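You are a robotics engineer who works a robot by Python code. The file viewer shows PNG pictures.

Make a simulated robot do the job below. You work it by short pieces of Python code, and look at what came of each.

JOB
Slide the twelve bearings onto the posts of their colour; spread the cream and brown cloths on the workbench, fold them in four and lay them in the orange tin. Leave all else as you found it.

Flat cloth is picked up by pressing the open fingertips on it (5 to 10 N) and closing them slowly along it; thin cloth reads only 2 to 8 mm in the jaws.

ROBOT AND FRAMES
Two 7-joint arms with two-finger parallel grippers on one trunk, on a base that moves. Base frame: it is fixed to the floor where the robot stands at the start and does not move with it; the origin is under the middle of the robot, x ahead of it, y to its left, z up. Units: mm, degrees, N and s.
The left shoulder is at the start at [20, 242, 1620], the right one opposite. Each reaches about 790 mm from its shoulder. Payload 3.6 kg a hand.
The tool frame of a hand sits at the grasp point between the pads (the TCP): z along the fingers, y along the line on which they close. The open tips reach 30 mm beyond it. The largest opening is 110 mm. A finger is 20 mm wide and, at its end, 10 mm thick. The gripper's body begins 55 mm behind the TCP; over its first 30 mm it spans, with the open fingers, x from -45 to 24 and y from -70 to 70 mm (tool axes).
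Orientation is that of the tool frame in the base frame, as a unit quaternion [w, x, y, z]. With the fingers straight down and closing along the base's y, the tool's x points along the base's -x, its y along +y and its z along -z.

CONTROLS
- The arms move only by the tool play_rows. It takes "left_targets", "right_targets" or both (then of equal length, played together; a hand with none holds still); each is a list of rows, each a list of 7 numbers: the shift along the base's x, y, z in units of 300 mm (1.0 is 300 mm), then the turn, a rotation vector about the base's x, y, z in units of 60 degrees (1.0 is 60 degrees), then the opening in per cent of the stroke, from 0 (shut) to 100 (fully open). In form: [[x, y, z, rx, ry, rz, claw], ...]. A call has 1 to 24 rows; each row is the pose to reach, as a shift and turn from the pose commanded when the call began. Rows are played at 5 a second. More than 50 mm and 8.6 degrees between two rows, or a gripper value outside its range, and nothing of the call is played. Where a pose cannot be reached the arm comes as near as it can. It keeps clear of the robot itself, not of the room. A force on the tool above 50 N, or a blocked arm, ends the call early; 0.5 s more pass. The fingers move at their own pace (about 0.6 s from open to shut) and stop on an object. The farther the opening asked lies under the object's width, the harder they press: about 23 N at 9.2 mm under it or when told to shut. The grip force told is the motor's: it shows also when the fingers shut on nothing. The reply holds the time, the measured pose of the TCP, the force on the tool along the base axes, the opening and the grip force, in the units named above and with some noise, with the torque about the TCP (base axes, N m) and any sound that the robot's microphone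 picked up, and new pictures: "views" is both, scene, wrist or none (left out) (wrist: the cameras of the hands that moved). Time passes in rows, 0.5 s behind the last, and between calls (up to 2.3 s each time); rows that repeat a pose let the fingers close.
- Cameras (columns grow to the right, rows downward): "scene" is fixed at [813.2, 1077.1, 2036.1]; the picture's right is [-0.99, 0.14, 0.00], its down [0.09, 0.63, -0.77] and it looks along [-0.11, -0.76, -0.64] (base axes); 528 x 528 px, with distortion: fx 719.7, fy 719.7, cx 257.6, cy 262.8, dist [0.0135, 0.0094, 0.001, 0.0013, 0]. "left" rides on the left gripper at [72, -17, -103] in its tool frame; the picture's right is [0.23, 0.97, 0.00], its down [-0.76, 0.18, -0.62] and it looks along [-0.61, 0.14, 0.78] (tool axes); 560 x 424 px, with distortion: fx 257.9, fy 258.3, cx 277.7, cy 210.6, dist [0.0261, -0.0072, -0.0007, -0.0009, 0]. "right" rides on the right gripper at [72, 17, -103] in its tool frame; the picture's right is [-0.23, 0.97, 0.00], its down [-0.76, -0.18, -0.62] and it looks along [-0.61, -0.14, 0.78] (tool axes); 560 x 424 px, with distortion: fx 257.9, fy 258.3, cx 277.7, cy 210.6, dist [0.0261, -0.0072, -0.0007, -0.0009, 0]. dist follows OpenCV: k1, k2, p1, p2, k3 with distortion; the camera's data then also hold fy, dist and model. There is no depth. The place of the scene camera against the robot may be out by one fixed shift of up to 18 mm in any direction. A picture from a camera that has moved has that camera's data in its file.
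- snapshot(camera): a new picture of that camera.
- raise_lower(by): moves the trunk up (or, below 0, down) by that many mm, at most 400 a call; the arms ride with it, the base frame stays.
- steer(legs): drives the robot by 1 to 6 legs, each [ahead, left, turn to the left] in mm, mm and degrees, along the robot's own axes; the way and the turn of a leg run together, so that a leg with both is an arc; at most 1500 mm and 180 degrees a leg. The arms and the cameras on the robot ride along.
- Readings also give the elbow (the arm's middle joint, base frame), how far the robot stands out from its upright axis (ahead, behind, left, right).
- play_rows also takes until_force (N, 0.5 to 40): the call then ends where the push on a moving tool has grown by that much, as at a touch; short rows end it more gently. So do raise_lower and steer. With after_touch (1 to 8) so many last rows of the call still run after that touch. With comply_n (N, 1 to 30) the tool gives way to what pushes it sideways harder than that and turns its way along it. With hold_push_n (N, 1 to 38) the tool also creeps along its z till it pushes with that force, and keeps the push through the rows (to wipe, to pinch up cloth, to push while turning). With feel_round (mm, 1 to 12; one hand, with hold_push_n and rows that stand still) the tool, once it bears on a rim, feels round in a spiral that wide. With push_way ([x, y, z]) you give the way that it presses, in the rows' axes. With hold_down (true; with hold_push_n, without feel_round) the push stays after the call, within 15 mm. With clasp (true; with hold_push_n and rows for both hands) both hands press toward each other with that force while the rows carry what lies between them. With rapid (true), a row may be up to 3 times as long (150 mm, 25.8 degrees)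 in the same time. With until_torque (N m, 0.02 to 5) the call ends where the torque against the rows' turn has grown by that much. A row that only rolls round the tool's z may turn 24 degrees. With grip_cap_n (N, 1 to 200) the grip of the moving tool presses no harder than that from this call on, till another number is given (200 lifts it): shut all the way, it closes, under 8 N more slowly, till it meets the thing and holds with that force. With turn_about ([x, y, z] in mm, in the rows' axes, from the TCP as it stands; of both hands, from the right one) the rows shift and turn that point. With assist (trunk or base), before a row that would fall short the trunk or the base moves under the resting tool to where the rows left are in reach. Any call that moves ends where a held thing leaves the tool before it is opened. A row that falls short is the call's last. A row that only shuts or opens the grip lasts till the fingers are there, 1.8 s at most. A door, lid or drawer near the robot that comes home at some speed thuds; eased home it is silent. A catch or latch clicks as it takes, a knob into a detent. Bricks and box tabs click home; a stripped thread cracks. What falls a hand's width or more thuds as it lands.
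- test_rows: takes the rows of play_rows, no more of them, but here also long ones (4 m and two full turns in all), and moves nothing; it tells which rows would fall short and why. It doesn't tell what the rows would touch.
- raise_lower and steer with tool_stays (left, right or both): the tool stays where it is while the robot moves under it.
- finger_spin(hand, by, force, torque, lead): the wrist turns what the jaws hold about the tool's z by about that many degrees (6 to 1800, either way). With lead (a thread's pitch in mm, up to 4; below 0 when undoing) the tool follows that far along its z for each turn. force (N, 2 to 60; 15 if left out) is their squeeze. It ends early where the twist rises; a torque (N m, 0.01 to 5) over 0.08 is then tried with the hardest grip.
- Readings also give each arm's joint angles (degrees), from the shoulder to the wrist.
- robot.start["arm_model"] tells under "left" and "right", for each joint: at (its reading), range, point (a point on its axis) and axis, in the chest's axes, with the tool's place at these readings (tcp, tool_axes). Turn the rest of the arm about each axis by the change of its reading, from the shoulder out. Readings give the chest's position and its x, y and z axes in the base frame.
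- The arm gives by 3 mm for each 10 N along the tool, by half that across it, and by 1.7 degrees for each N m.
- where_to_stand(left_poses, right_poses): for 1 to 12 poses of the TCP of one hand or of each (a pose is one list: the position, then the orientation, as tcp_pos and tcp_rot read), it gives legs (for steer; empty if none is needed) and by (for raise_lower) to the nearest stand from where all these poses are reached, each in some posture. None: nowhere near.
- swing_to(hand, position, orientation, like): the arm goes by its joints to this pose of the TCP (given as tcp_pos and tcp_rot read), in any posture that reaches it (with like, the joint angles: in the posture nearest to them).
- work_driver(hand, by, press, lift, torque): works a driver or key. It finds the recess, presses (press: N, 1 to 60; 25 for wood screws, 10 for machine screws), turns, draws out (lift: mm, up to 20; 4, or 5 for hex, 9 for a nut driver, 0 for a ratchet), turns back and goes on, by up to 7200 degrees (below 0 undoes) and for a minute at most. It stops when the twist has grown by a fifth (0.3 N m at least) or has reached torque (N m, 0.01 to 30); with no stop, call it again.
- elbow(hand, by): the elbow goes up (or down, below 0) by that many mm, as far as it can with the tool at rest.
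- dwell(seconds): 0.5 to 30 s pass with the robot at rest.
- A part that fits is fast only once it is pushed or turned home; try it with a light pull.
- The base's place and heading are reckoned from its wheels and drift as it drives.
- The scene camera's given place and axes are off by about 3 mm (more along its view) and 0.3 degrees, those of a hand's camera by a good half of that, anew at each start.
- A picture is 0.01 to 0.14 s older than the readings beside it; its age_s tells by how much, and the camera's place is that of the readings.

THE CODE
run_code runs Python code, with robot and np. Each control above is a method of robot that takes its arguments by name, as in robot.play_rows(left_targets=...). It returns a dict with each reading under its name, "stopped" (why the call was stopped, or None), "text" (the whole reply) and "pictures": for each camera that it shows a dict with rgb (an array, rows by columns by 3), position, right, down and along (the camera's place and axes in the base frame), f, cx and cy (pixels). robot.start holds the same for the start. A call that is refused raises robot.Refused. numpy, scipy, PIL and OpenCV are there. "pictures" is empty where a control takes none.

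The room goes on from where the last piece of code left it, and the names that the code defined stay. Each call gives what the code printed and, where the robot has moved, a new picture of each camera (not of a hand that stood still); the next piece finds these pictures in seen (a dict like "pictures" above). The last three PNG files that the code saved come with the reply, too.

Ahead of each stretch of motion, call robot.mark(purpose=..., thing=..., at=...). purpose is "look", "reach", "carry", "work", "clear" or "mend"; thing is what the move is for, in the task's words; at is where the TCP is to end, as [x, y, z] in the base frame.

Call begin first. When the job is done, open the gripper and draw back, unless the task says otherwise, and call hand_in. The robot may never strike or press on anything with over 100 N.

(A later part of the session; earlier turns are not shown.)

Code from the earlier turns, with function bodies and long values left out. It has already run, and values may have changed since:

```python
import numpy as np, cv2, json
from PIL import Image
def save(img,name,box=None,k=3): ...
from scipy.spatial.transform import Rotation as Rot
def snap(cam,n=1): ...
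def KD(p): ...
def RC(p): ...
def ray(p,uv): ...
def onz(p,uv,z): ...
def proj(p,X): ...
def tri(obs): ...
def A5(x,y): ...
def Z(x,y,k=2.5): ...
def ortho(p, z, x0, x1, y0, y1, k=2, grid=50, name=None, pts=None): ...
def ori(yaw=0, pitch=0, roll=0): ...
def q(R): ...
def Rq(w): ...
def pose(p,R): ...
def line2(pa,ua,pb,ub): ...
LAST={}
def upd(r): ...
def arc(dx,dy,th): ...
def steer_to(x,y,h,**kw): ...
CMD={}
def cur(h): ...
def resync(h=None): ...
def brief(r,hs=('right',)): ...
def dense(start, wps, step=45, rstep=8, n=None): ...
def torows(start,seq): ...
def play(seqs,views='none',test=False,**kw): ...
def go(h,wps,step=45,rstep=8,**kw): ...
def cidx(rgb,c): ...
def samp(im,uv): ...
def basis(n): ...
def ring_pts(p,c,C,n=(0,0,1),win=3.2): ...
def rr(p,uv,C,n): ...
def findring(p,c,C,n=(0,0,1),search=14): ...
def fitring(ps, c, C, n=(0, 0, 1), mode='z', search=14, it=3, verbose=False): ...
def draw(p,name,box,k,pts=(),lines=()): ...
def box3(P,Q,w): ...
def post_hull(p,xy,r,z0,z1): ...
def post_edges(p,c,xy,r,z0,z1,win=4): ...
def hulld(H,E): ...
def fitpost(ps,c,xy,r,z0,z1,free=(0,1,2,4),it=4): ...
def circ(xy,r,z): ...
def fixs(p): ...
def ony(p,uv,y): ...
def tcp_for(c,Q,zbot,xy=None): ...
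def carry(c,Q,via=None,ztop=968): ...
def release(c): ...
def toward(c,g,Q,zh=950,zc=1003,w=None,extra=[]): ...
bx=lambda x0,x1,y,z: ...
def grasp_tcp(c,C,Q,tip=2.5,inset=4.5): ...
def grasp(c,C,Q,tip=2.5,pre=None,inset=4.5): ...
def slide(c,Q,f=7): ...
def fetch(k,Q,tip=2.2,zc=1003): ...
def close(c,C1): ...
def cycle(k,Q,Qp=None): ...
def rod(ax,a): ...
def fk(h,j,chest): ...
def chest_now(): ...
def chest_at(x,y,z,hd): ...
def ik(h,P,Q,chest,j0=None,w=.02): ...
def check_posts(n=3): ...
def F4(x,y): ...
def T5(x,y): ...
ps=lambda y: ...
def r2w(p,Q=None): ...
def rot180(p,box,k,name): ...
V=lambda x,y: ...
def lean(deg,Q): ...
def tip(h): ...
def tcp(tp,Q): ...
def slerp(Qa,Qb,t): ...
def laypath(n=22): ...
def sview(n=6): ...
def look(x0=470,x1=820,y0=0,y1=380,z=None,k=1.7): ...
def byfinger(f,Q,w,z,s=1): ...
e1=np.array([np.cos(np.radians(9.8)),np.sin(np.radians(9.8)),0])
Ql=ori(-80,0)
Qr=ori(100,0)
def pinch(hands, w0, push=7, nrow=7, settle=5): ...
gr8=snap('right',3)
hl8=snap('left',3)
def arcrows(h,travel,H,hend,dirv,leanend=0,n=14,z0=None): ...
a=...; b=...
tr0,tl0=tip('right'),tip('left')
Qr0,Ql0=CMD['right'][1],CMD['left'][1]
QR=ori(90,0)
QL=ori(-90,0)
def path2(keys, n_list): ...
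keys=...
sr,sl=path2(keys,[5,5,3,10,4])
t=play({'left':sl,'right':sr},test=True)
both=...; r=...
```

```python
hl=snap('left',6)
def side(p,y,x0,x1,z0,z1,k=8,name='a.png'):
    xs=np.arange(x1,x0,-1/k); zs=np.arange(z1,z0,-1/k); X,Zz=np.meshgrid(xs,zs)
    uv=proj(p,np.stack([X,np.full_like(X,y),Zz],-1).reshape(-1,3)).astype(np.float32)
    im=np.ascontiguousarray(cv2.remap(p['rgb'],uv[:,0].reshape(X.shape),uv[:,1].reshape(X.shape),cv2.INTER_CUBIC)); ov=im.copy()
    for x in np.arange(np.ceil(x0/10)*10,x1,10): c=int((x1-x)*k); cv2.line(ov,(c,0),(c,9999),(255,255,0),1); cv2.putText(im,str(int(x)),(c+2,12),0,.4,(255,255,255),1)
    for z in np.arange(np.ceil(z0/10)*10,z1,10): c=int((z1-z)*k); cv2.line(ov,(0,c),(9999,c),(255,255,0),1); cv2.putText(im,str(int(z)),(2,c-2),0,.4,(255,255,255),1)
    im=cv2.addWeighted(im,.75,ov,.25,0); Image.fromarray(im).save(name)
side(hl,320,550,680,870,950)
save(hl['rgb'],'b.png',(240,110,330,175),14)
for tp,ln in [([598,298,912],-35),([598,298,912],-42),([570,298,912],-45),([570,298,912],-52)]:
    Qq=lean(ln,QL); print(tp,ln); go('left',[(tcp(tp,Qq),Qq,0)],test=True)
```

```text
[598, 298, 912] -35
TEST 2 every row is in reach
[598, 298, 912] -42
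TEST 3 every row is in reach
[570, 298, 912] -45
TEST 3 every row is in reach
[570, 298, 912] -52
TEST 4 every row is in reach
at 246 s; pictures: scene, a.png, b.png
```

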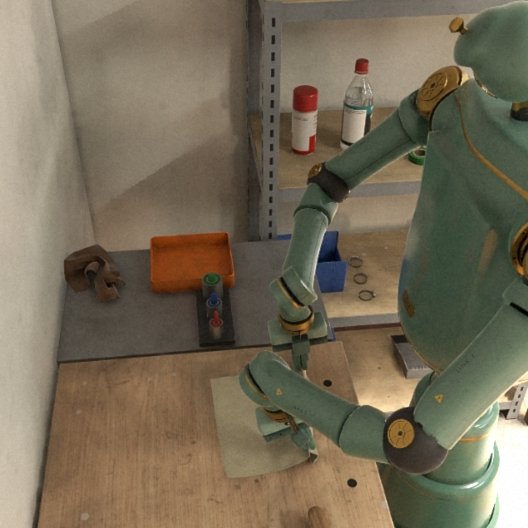

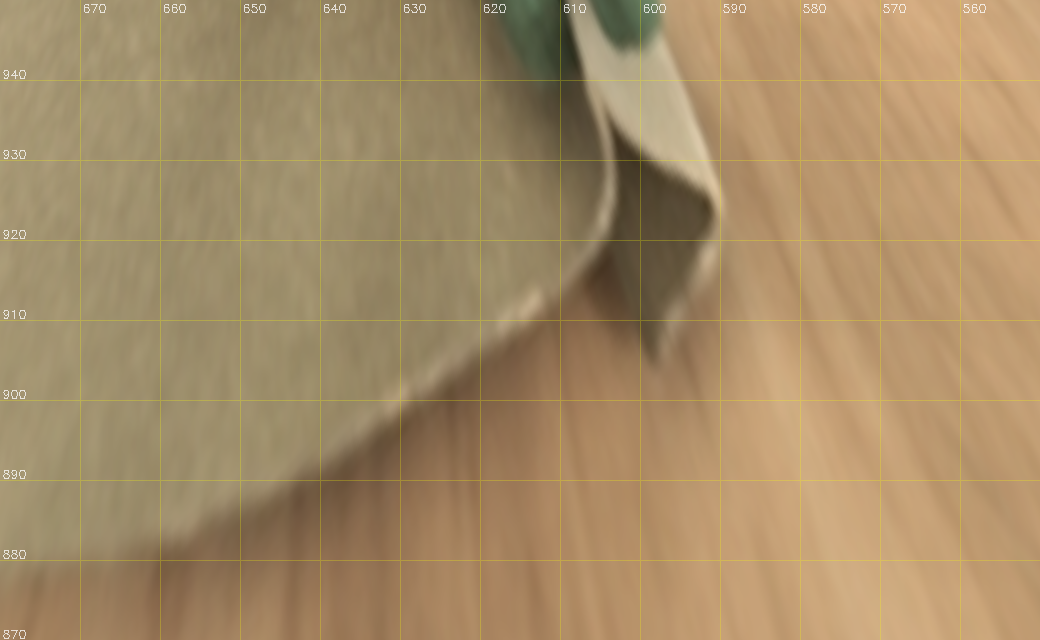

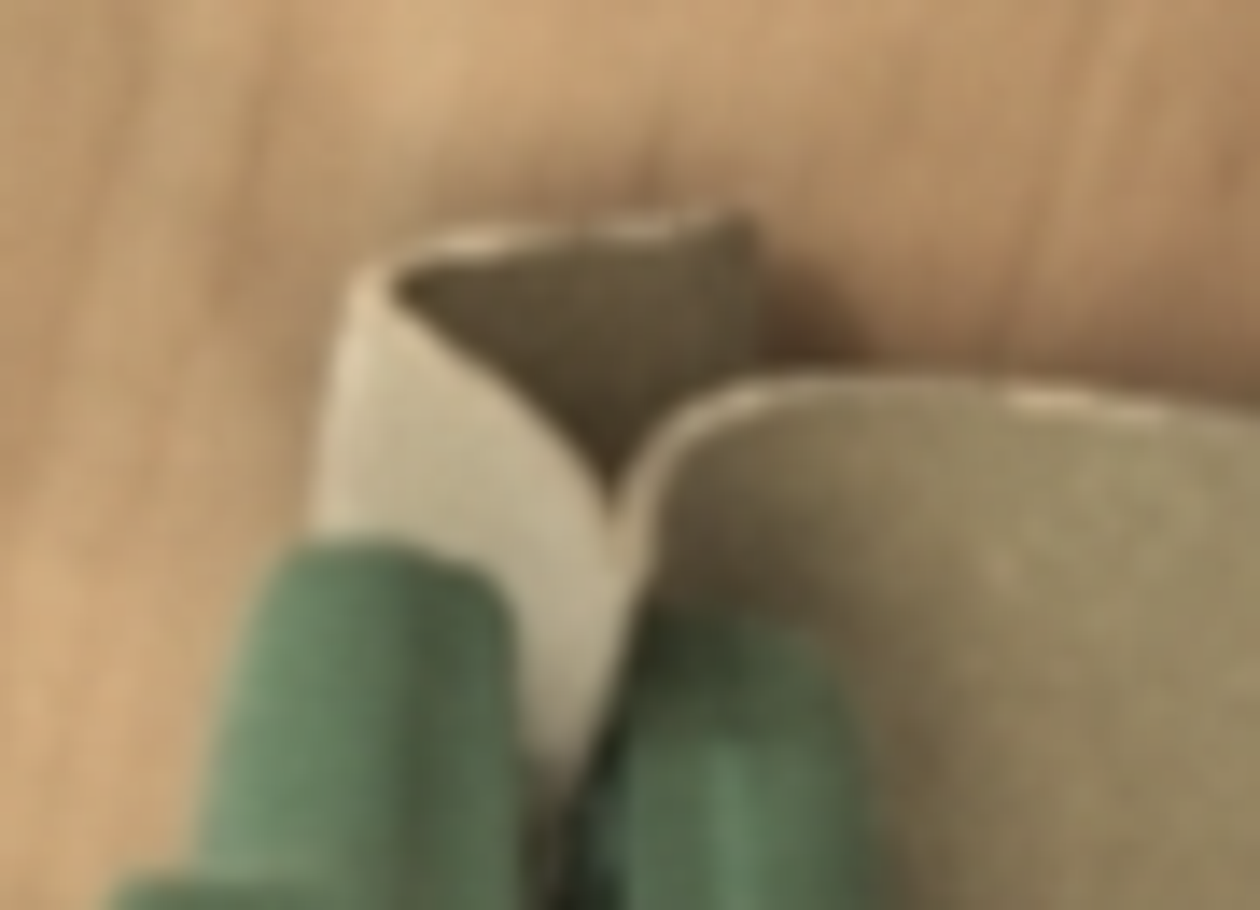

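```python
keys=[(tip('right'),CMD['right'][1],tip('left'),CMD['left'][1]),
 ([570,93,908],lean(-8,QR),[588,298,917],lean(-47,QL)),
 ([570,93,899],lean(-8,QR),[588,298,900],lean(-47,QL)),
 ([574,93,892],lean(-5,QR),[598,298,893],lean(-40,QL))]
sr,sl=path2(keys,[5,3,3])
t=play({'left':sl,'right':sr},test=True)
if 'every row' in t['text']:
    r=play({'left':sl,'right':sr}); brief(r,('left','right'))
    hl=snap('left',4); side(hl,318,540,680,870,950); save(hl['rgb'],'b.png',(200,90,380,200),7)
```

```text
TEST 11 every row is in reach
t=248.8 stop=None
 left pos [618.2, 298.2, 913.7] F [-0.1, -0.3, 0.6] M [0.04, -0.02, -0.01] w 2.3 gf 21.8
   j [47.9, 4.8, -73.9, 35.6, 115.1, -118.2, -20.6] elbow [522.1, 416.9, 1211.1]
 right pos [577.5, 92.5, 919.1] F [-1.1, 1.6, -0.7] M [-0.2, -0.17, -0.02] w 2.7 gf 17.1
   j [38.9, 22.7, -80.3, 90.1, 76.0, -96.7, 6.4] elbow [470.0, -156.8, 1186.1] 
  chest [265.8, 179.5, 1419.4] ["left joints allow a turn about the tool's z of: [150.0, -200.0]", "right joints allow a turn about the tool's z of: [190.0, -180.0]"]
at 249 s; pictures: scene, right, left, a.png, b.png
```

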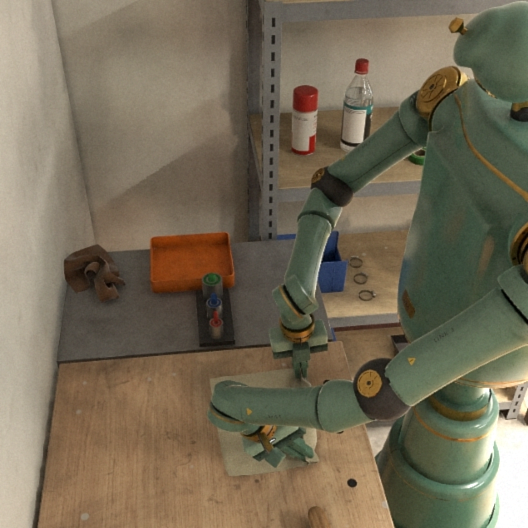

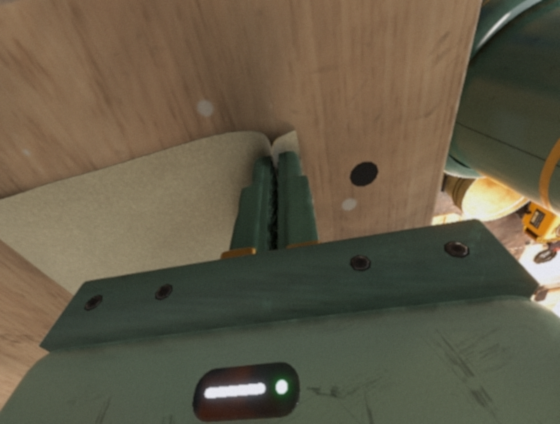

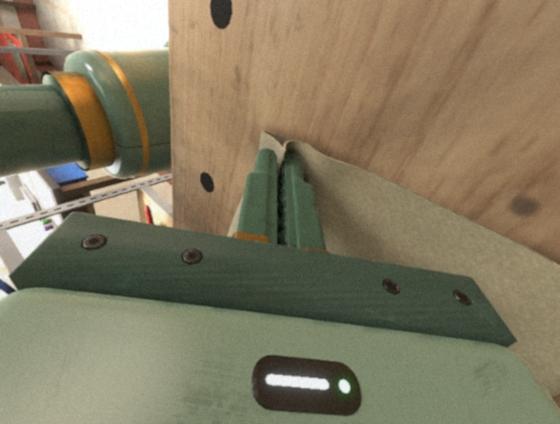

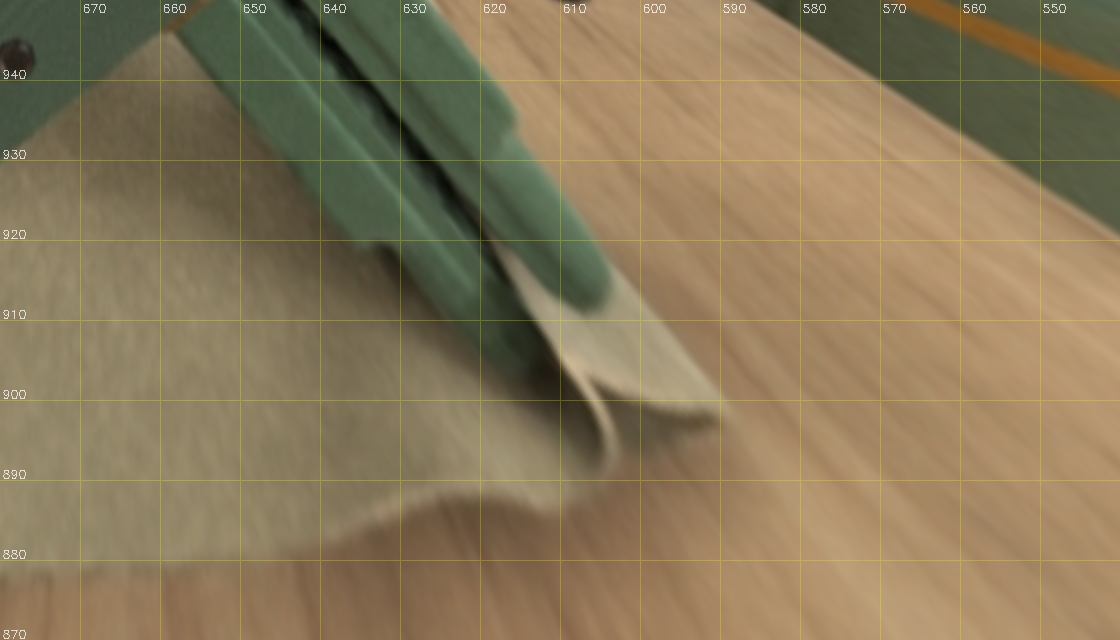

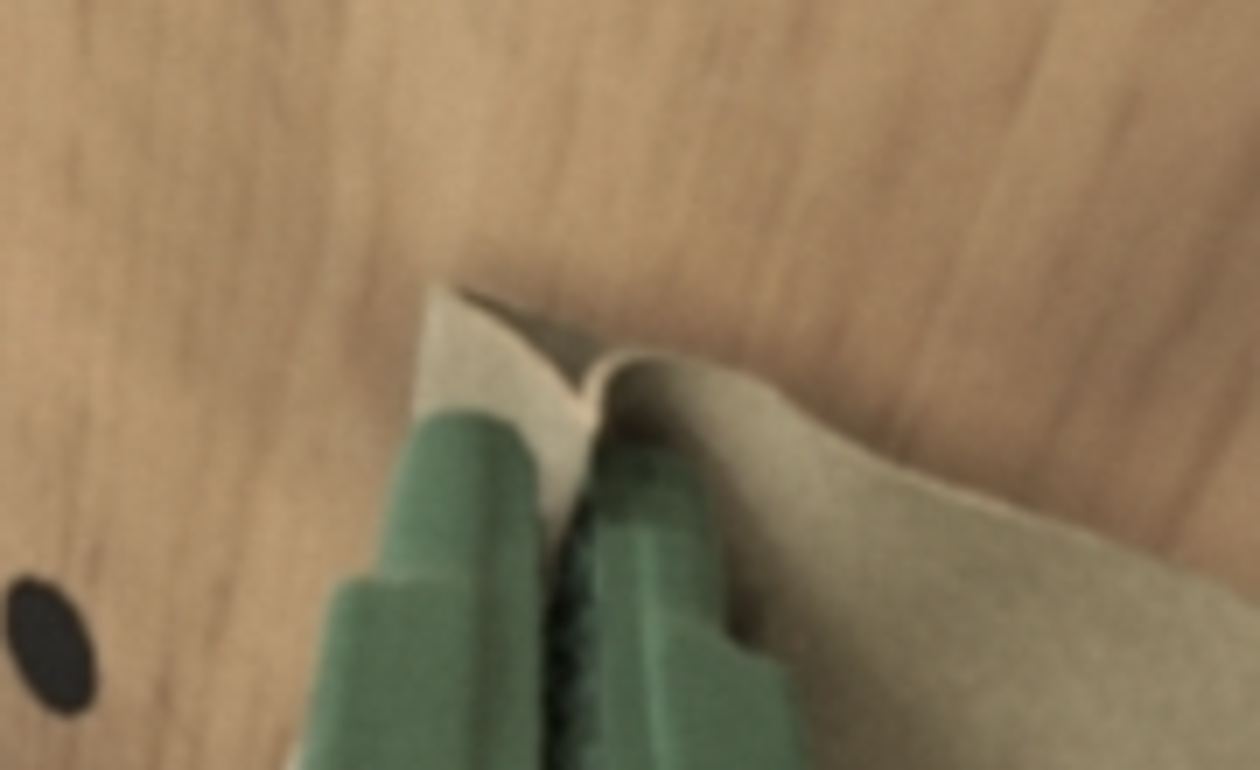

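```python
print(CMD)
s,hl,gr=look(450,850,0,400,883)
save(s['rgb'],'s.png',None,2) if False else None
```

```text
{'left': [array([617.28, 298.  , 915.98]), Rotation.from_matrix(array([[-0.  ,  0.77, -0.64],
                            [ 1.  ,  0.  , -0.  ],
                            [ 0.  , -0.64, -0.77]])), 0], 'right': [array([576.61,  93.  , 921.89]), Rotation.from_matrix(array([[-0.  , -1.  , -0.09],
                            [-1.  ,  0.  ,  0.  ],
                            [ 0.  ,  0.09, -1.  ]])), 0]}
at 249 s; pictures: none, as the robot has not moved
```

View a.png

```text
The path a.png is not an absolute path, it should start with `/`. Maybe you meant /a.png?
```

```python
import os
print(os.getcwd())
s,hl,gr=look(450,850,0,400,883,1.5)
both(hl,gr)
save(s['rgb'],'s.png',None,2)
print(LAST['text'])
```

```text
/workdir/runs/start0
clock: 248.8
left_tcp_pos: [618.2, 298.2, 913.7]
left_tcp_rot: [-0.238, 0.668, 0.663, -0.241]
left_force: [-0.1, -0.3, 0.6]
left_moment: [0.04, -0.02, -0.01]
left_width: 2.3
left_gripper_force: 21.8
left_joint angles: [47.9, 4.8, -73.9, 35.6, 115.1, -118.2, -20.6]
left_elbow: [522.1, 416.9, 1211.1]
right_tcp_pos: [577.5, 92.5, 919.1]
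right_tcp_rot: [-0.031, -0.705, 0.708, 0.031]
right_force: [-1.1, 1.6, -0.7]
right_moment: [-0.2, -0.17, -0.02]
right_width: 2.7
right_gripper_force: 17.1
right_joint angles: [38.9, 22.7, -80.3, 90.1, 76.0, -96.7, 6.4]
right_elbow: [470.0, -156.8, 1186.1]
left joints allow a turn about the tool's z of: [150.0, -200.0]
right joints allow a turn about the tool's z of: [190.0, -180.0]
trunk travel left (down, up): [-533.0, 230.0]
robot x, y, heading: [263.3, 176.5, -0.5]
stands out: [530.0, 320.0, 310.0, 400.0]
chest position: [265.8, 179.5, 1419.4]
chest axes: [[0.9998, -0.0092, -0.019], [0.0092, 1.0, 0.0001], [0.019, -0.0003, 0.9998]]
at 249 s; pictures: a.png, b.png, s.png
```

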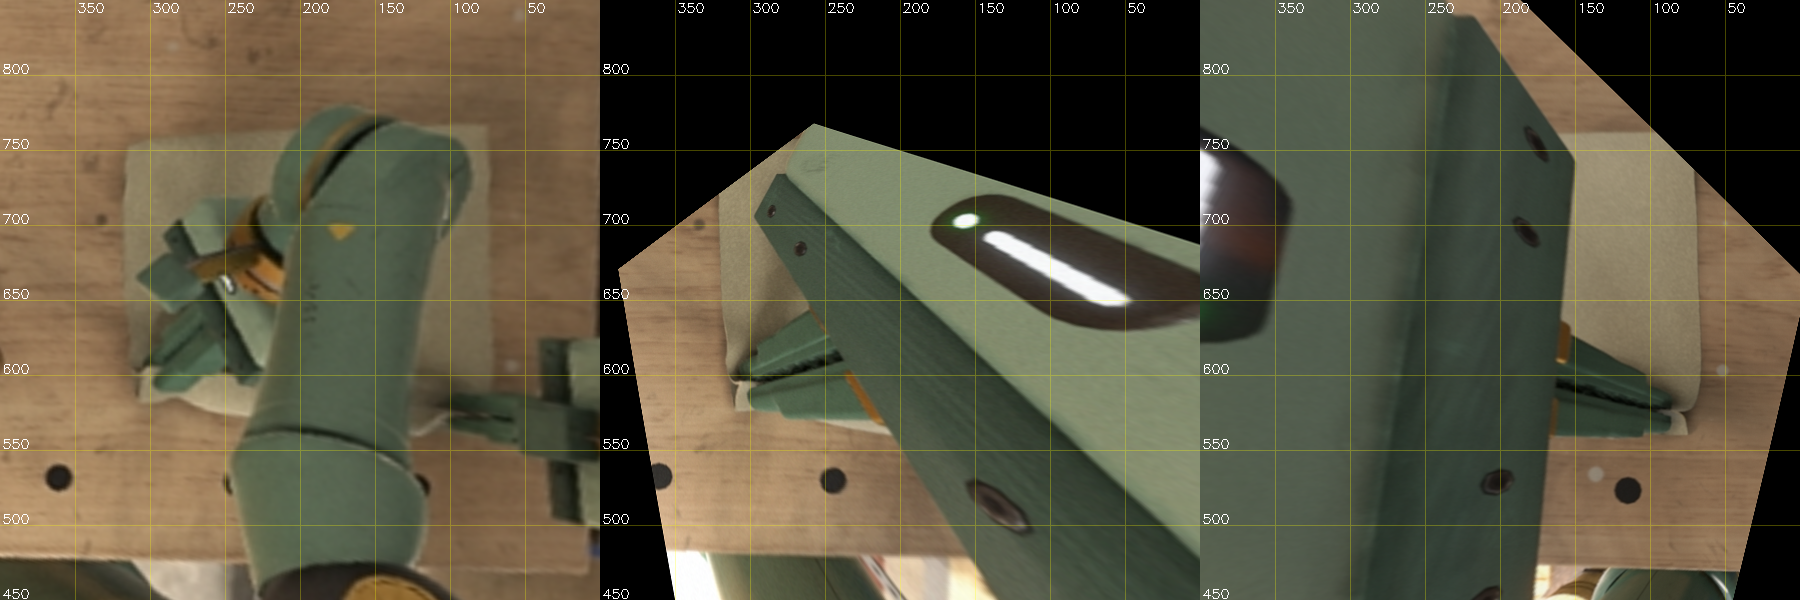

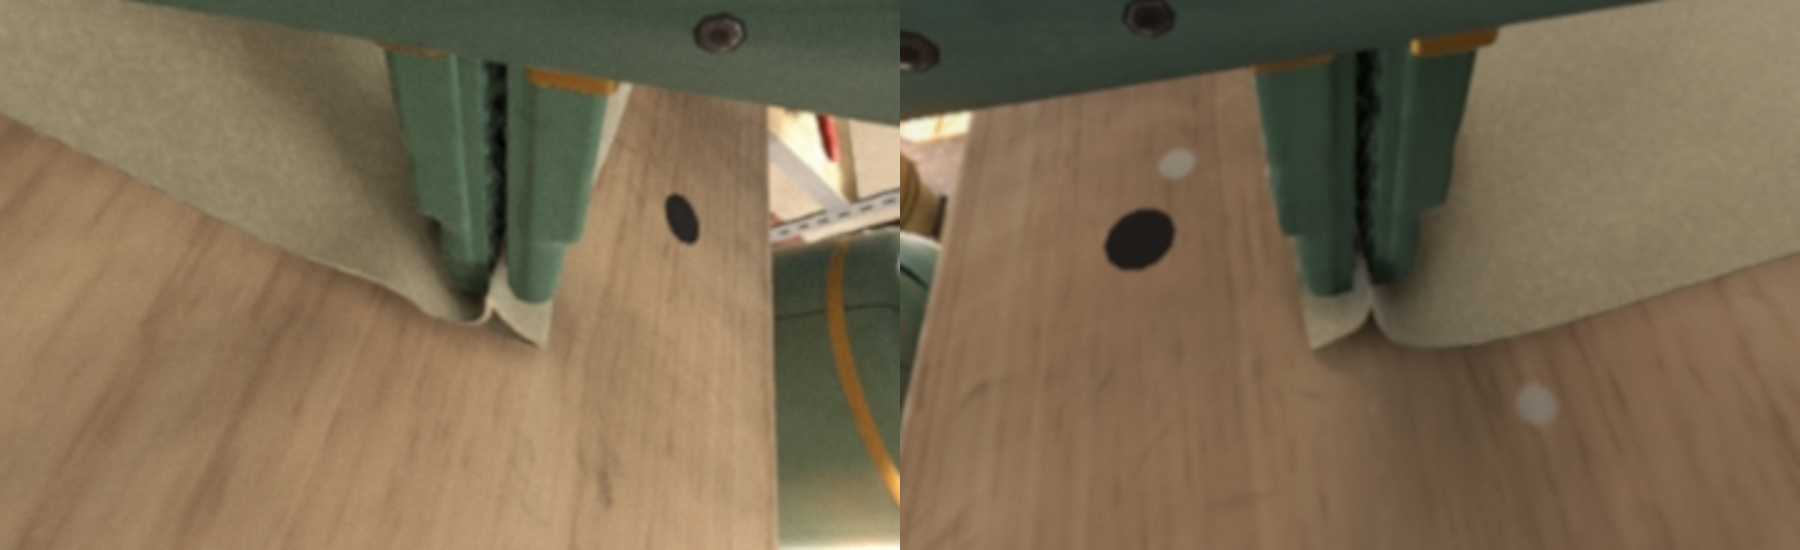

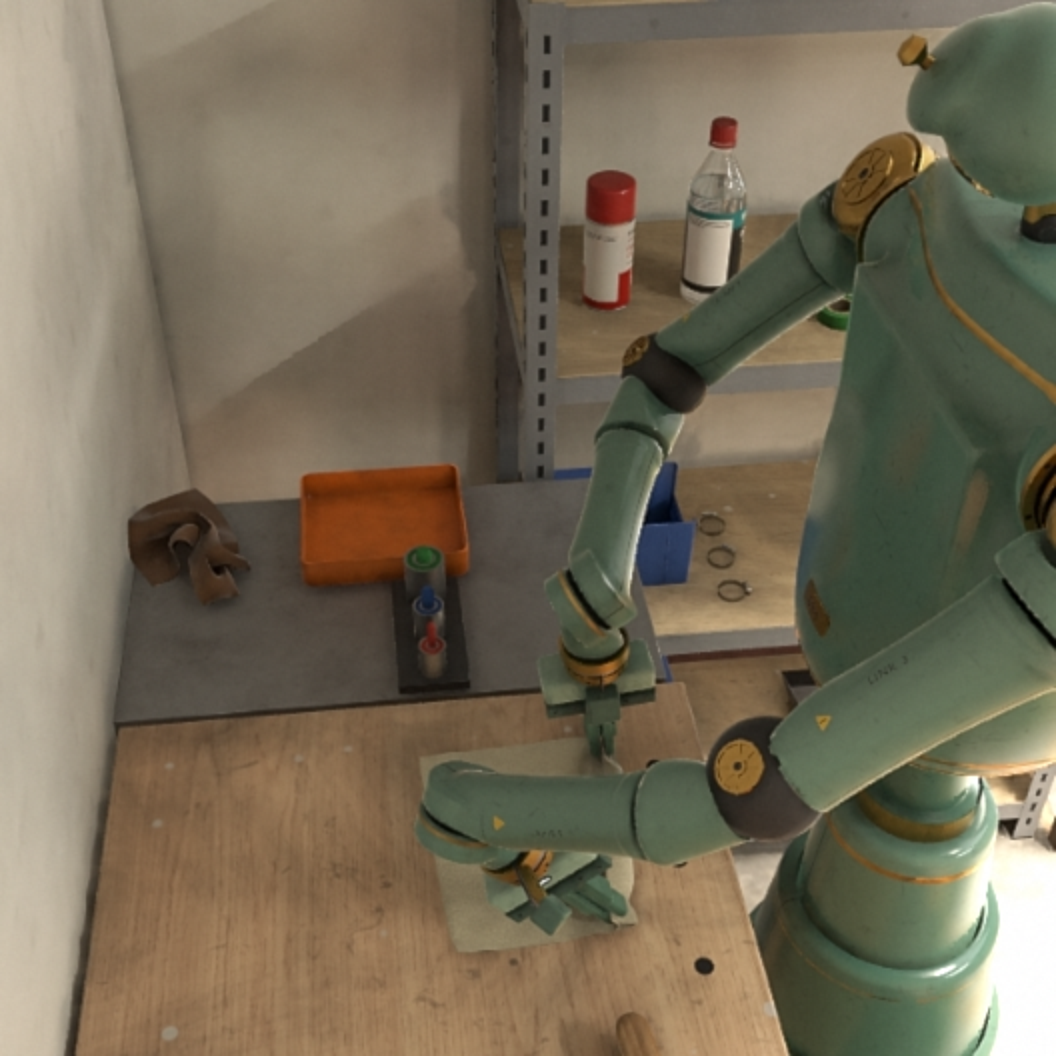

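```python
for ln,x,z in [(-46,598,926),(-50,598,926),(-55,598,926),(-60,598,926),(-55,580,926),(25,590,905),(35,575,890)]:
    Q=lean(ln,QL); print(ln,x,z,end=' ')
    play({'left':dense(CMD['left'],[(tcp((x,298,z),Q),Q,0)])},test=True)
save(hl['rgb'][::-1,::-1].copy(),'b.png',(200,210,340,330),7)
print(hl['position'],gr['position'])
```

```text
-46 598 926 TEST 1 every row is in reach
-50 598 926 TEST 2 left hand would fall short: row 2 (row 2: the arm is stretched; short by 5.0 mm and 2.0 degrees; the last pose is in reach with the trunk moved by -100.0 mm; with assist the robot looks for a place from which the rows are in reach)
-55 598 926 TEST 2 left hand would fall short: row 1, 2 (row 1: the arm is stretched; short by 3.0 mm and 2.0 degrees; the last pose is in reach with the trunk moved by -150.0 mm; with assist the robot looks for a place from which the rows are in reach)
-60 598 926 TEST 3 left hand would fall short: row 2, 3 (row 2: the arm is stretched; short by 10.0 mm and 8.0 degrees; the last pose is in reach with the trunk moved by -150.0 mm; with assist the robot looks for a place from which the rows are in reach)
-55 580 926 TEST 2 left hand would fall short: row 2 (row 2: the arm is stretched; short by 11.0 mm and 6.0 degrees; the last pose is in reach with the trunk moved by -100.0 mm; with assist the robot looks for a place from which the rows are in reach)
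25 590 905 TEST 9 every row is in reach
35 575 890 TEST 10 every row is in reach
[ 671.7  370.7 1004.1] [ 569.5   19.6 1023. ]
at 249 s; pictures: scene, b.png
```

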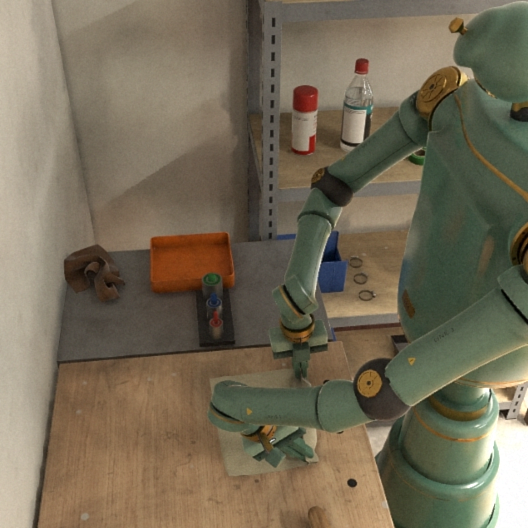

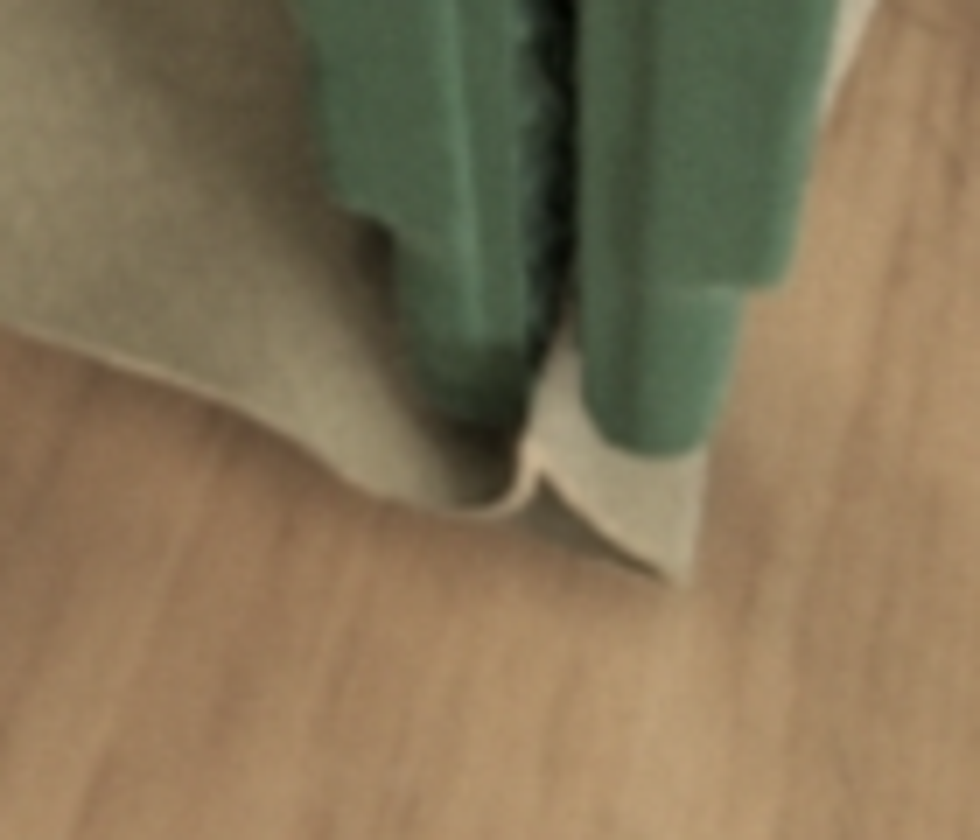

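```python
Q=lean(-46,QL)
robot.mark(purpose='mend',thing='cream cloth',at=list(tcp((598,298,926),Q)))
r=go('left',[(tcp((598,298,926),Q),Q,0)],step=18)
brief(r,('left',))
hl=snap('left',4); s=sview(8)
a=np.array(Image.fromarray(hl['rgb'][::-1,::-1].copy()).crop((200,210,340,330)).resize((840,720),Image.BICUBIC))
side(s,318,540,660,860,980,k=6,name='c.png')
b=np.array(Image.open('c.png'))
side(hl,312,540,660,860,980,k=6,name='c.png')
c=np.array(Image.open('c.png'))
Image.fromarray(np.hstack([a,b,c])).save('a.png'); os.remove('c.png')
```

```text
t=249.7 stop=None
 left pos [621.1, 298.2, 944.7] F [-0.3, -0.1, 0.4] M [-0.01, -0.12, 0.02] w 2.3 gf 21.4
   j [50.4, 3.4, -72.7, 32.6, 124.8, -129.8, -14.2] elbow [530.9, 409.9, 1221.8] 
  chest [265.8, 179.7, 1419.4] ["left joints allow a turn about the tool's z of: [160.0, -200.0]"]
at 250 s; pictures: scene, left
```

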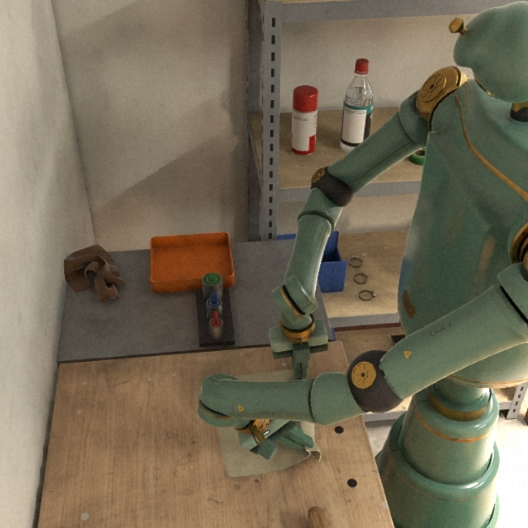

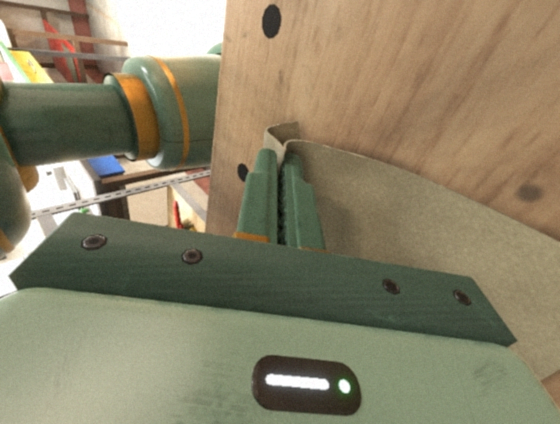

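View /workdir/runs/start0/a.png

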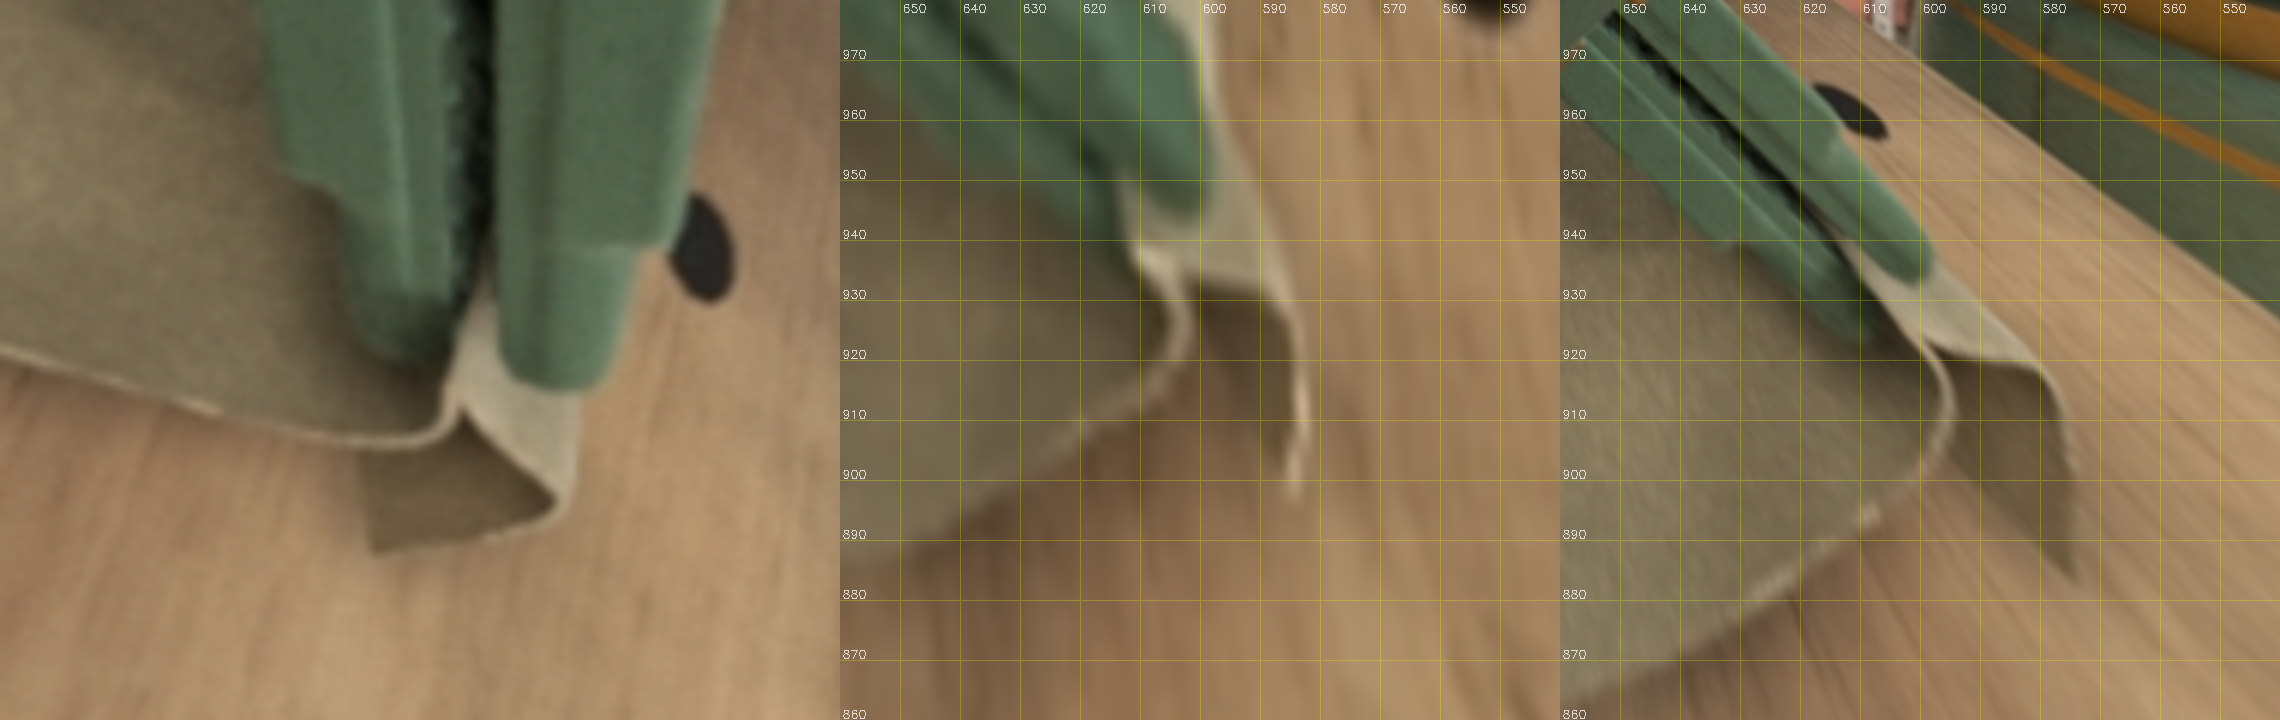

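```python
def lseq(pts,y=298):
    out=[]
    for x,z,ln in pts:
        Q=lean(ln,QL); out.append((tcp((x,y,z),Q),Q,0))
    return out
seq=lseq([(602,923,-46),(608,919,-45),(614,914,-43),(620,908,-40),(624,901,-36),(625,895,-30)])
play({'left':seq},test=True)
# triangulate flap tip from the two views
side(s,318,540,660,860,980,k=6,name='b.png')
print(proj(s,np.array([[584.5,318,897]])),proj(hl,np.array([[574,312,883]])))
print(tri([(s,proj(s,np.array([[584.5,318,897]]))[0]),(hl,proj(hl,np.array([[574,312,883]]))[0])]) if False else '')
```

```text
TEST 6 every row is in reach
[[318.82 461.49]] [[296.92 120.8 ]]
at 250 s; pictures: scene, b.png
```

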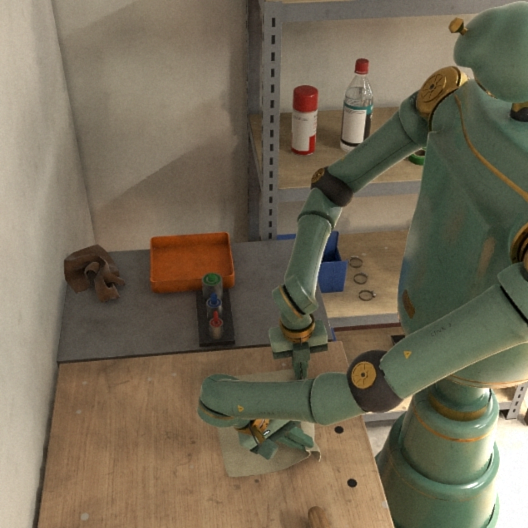

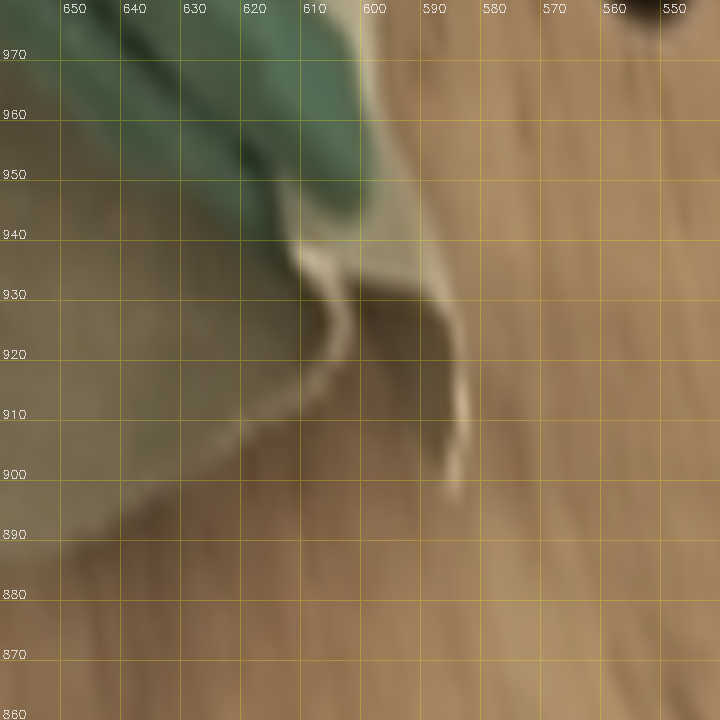

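```python
seq=lseq([(597,919,-46),(599,913,-46),(605,909,-45),(612,906,-44),(620,902,-42),(628,898,-38),(634,894,-32)])
t=play({'left':seq},test=True)
if 'every row' in t['text']:
    robot.mark(purpose='mend',thing='cream cloth',at=list(seq[-1][0]))
    r=play({'left':seq}); brief(r,('left',))
hl=snap('left',4); s=sview(8)
a=np.array(Image.fromarray(hl['rgb'][::-1,::-1].copy()).crop((190,210,358,354)).resize((840,720),Image.BICUBIC))
b=ortho(s,884,520,700,170,350,4,20); c=ortho(hl,884,520,700,170,350,4,20)
Image.fromarray(np.hstack([a,b,c])).save('a.png')
```

```text
TEST 7 left hand would fall short: row 4, 5 (row 4: the arm is stretched; short by 9.0 mm and 1.0 degrees; another posture of the arm reaches the last pose; with assist the robot looks for a place from which the rows are in reach)
at 250 s; pictures: scene
```

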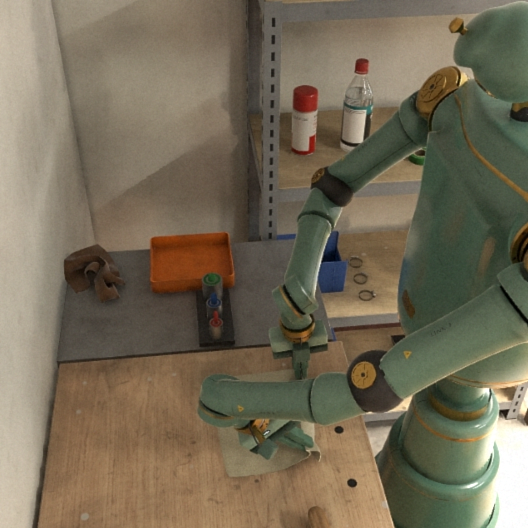

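```python
for pts in ([(596,919,-46),(597,913,-45),(603,910,-44),(610,907,-42),(618,903,-39),(626,899,-35),(632,894,-30)],
            [(595,919,-46),(595,913,-45),(601,910,-43),(608,907,-41),(616,903,-38),(624,899,-34),(630,894,-29)],
            [(594,919,-45),(594,913,-44),(600,910,-42),(607,907,-39),(615,903,-36),(623,899,-32),(629,894,-27)]):
    seq=lseq(pts)
    t=play({'left':seq},test=True)
    if 'every row' in t['text']:
        robot.mark(purpose='mend',thing='cream cloth',at=list(seq[-1][0]))
        r=play({'left':seq}); brief(r,('left',)); break
hl=snap('left',4); s=sview(8)
a=np.array(Image.fromarray(hl['rgb'][::-1,::-1].copy()).crop((190,210,358,354)).resize((840,720),Image.BICUBIC))
b=ortho(s,884,520,700,170,350,4,20); c=ortho(hl,884,520,700,170,350,4,20)
Image.fromarray(np.hstack([a,b,c])).save('a.png')
```

```text
TEST 7 every row is in reach
t=252.0 stop=None
 left pos [647.5, 298.2, 918.0] F [-0.4, -0.4, 0.8] M [0.03, -0.05, -0.01] w 2.3 gf 21.7
   j [48.9, 8.6, -74.5, 44.4, 107.3, -110.1, -20.2] elbow [524.8, 437.9, 1215.0] 
  chest [265.7, 179.7, 1419.4] ["left joints allow a turn about the tool's z of: [150.0, -200.0]"]
at 252 s; pictures: scene, left
```

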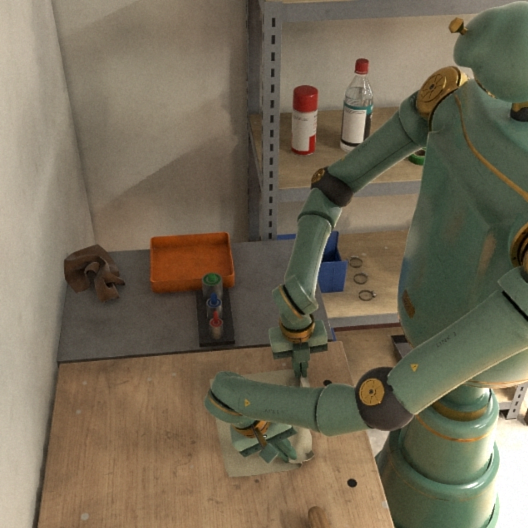

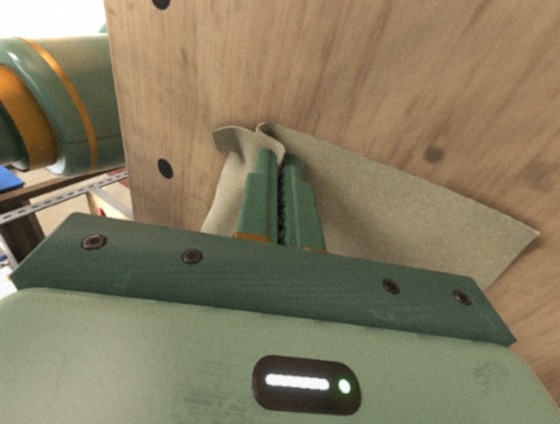

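View /workdir/runs/start0/a.png

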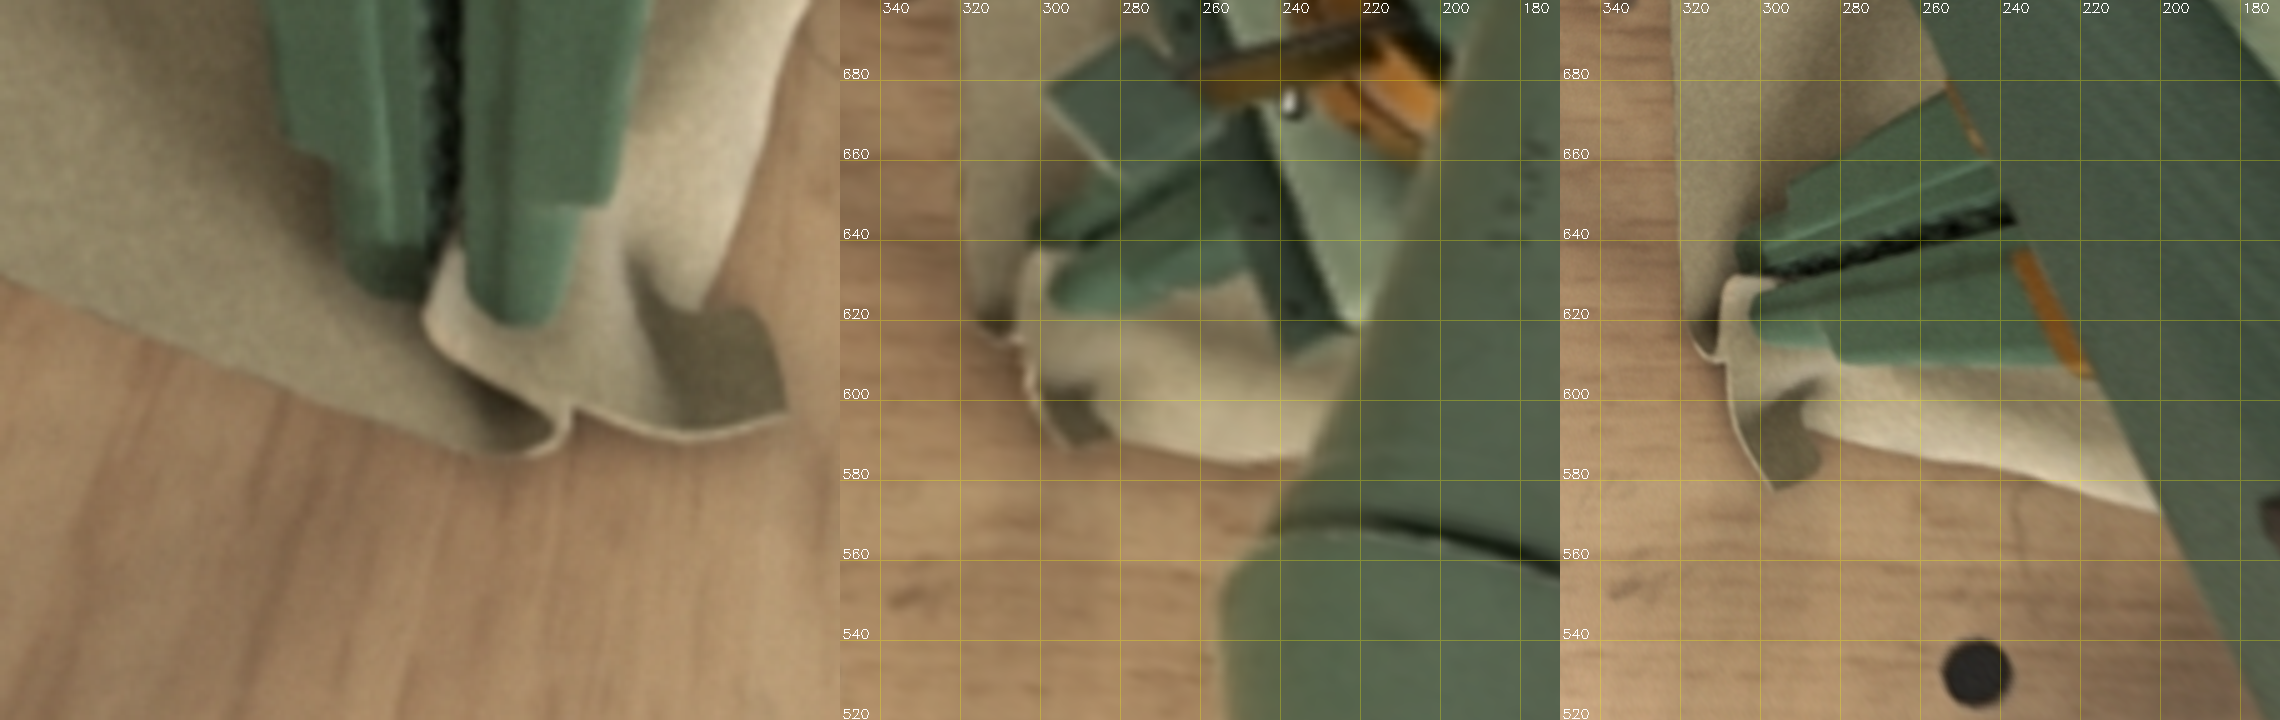

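```python
QL0=lean(0,QL); QR0=lean(0,QR)
sr,sl=path2([(tip('right'),CMD['right'][1],tip('left'),CMD['left'][1]),((574,93,889),lean(-2,QR),(614,299,892),lean(-14,QL)),((574,93,886),QR0,(598,300,887),QL0)],[3,3])
robot.mark(purpose='work',thing='cream cloth',at=list(sl[-1][0]))
r=play({'right':sr,'left':sl}); brief(r,('right','left'))
s,hl,gr=look(480,800,40,360,884,1.8); both(hl,gr)
```

```text
t=253.6 stop=None
 right pos [575.1, 93.0, 913.2] F [-0.9, 1.7, 0.1] M [-0.19, -0.12, -0.06] w 2.7 gf 17.5
   j [37.2, 23.6, -81.3, 92.6, 68.4, -94.0, 8.3] elbow [462.1, -162.1, 1182.0]
 left pos [598.7, 299.3, 915.4] F [0.1, 0.2, 0.9] M [-0.05, 0.04, 0.02] w 2.3 gf 21.9
   j [38.8, 28.5, -80.4, 92.7, 69.7, -90.7, 3.3] elbow [469.1, 543.1, 1195.1] 
  chest [265.3, 179.8, 1419.4] ["left joints allow a turn about the tool's z of: [180.0, -200.0]", "right joints allow a turn about the tool's z of: [190.0, -190.0]"]
at 254 s; pictures: scene, right, left, a.png, b.png
```

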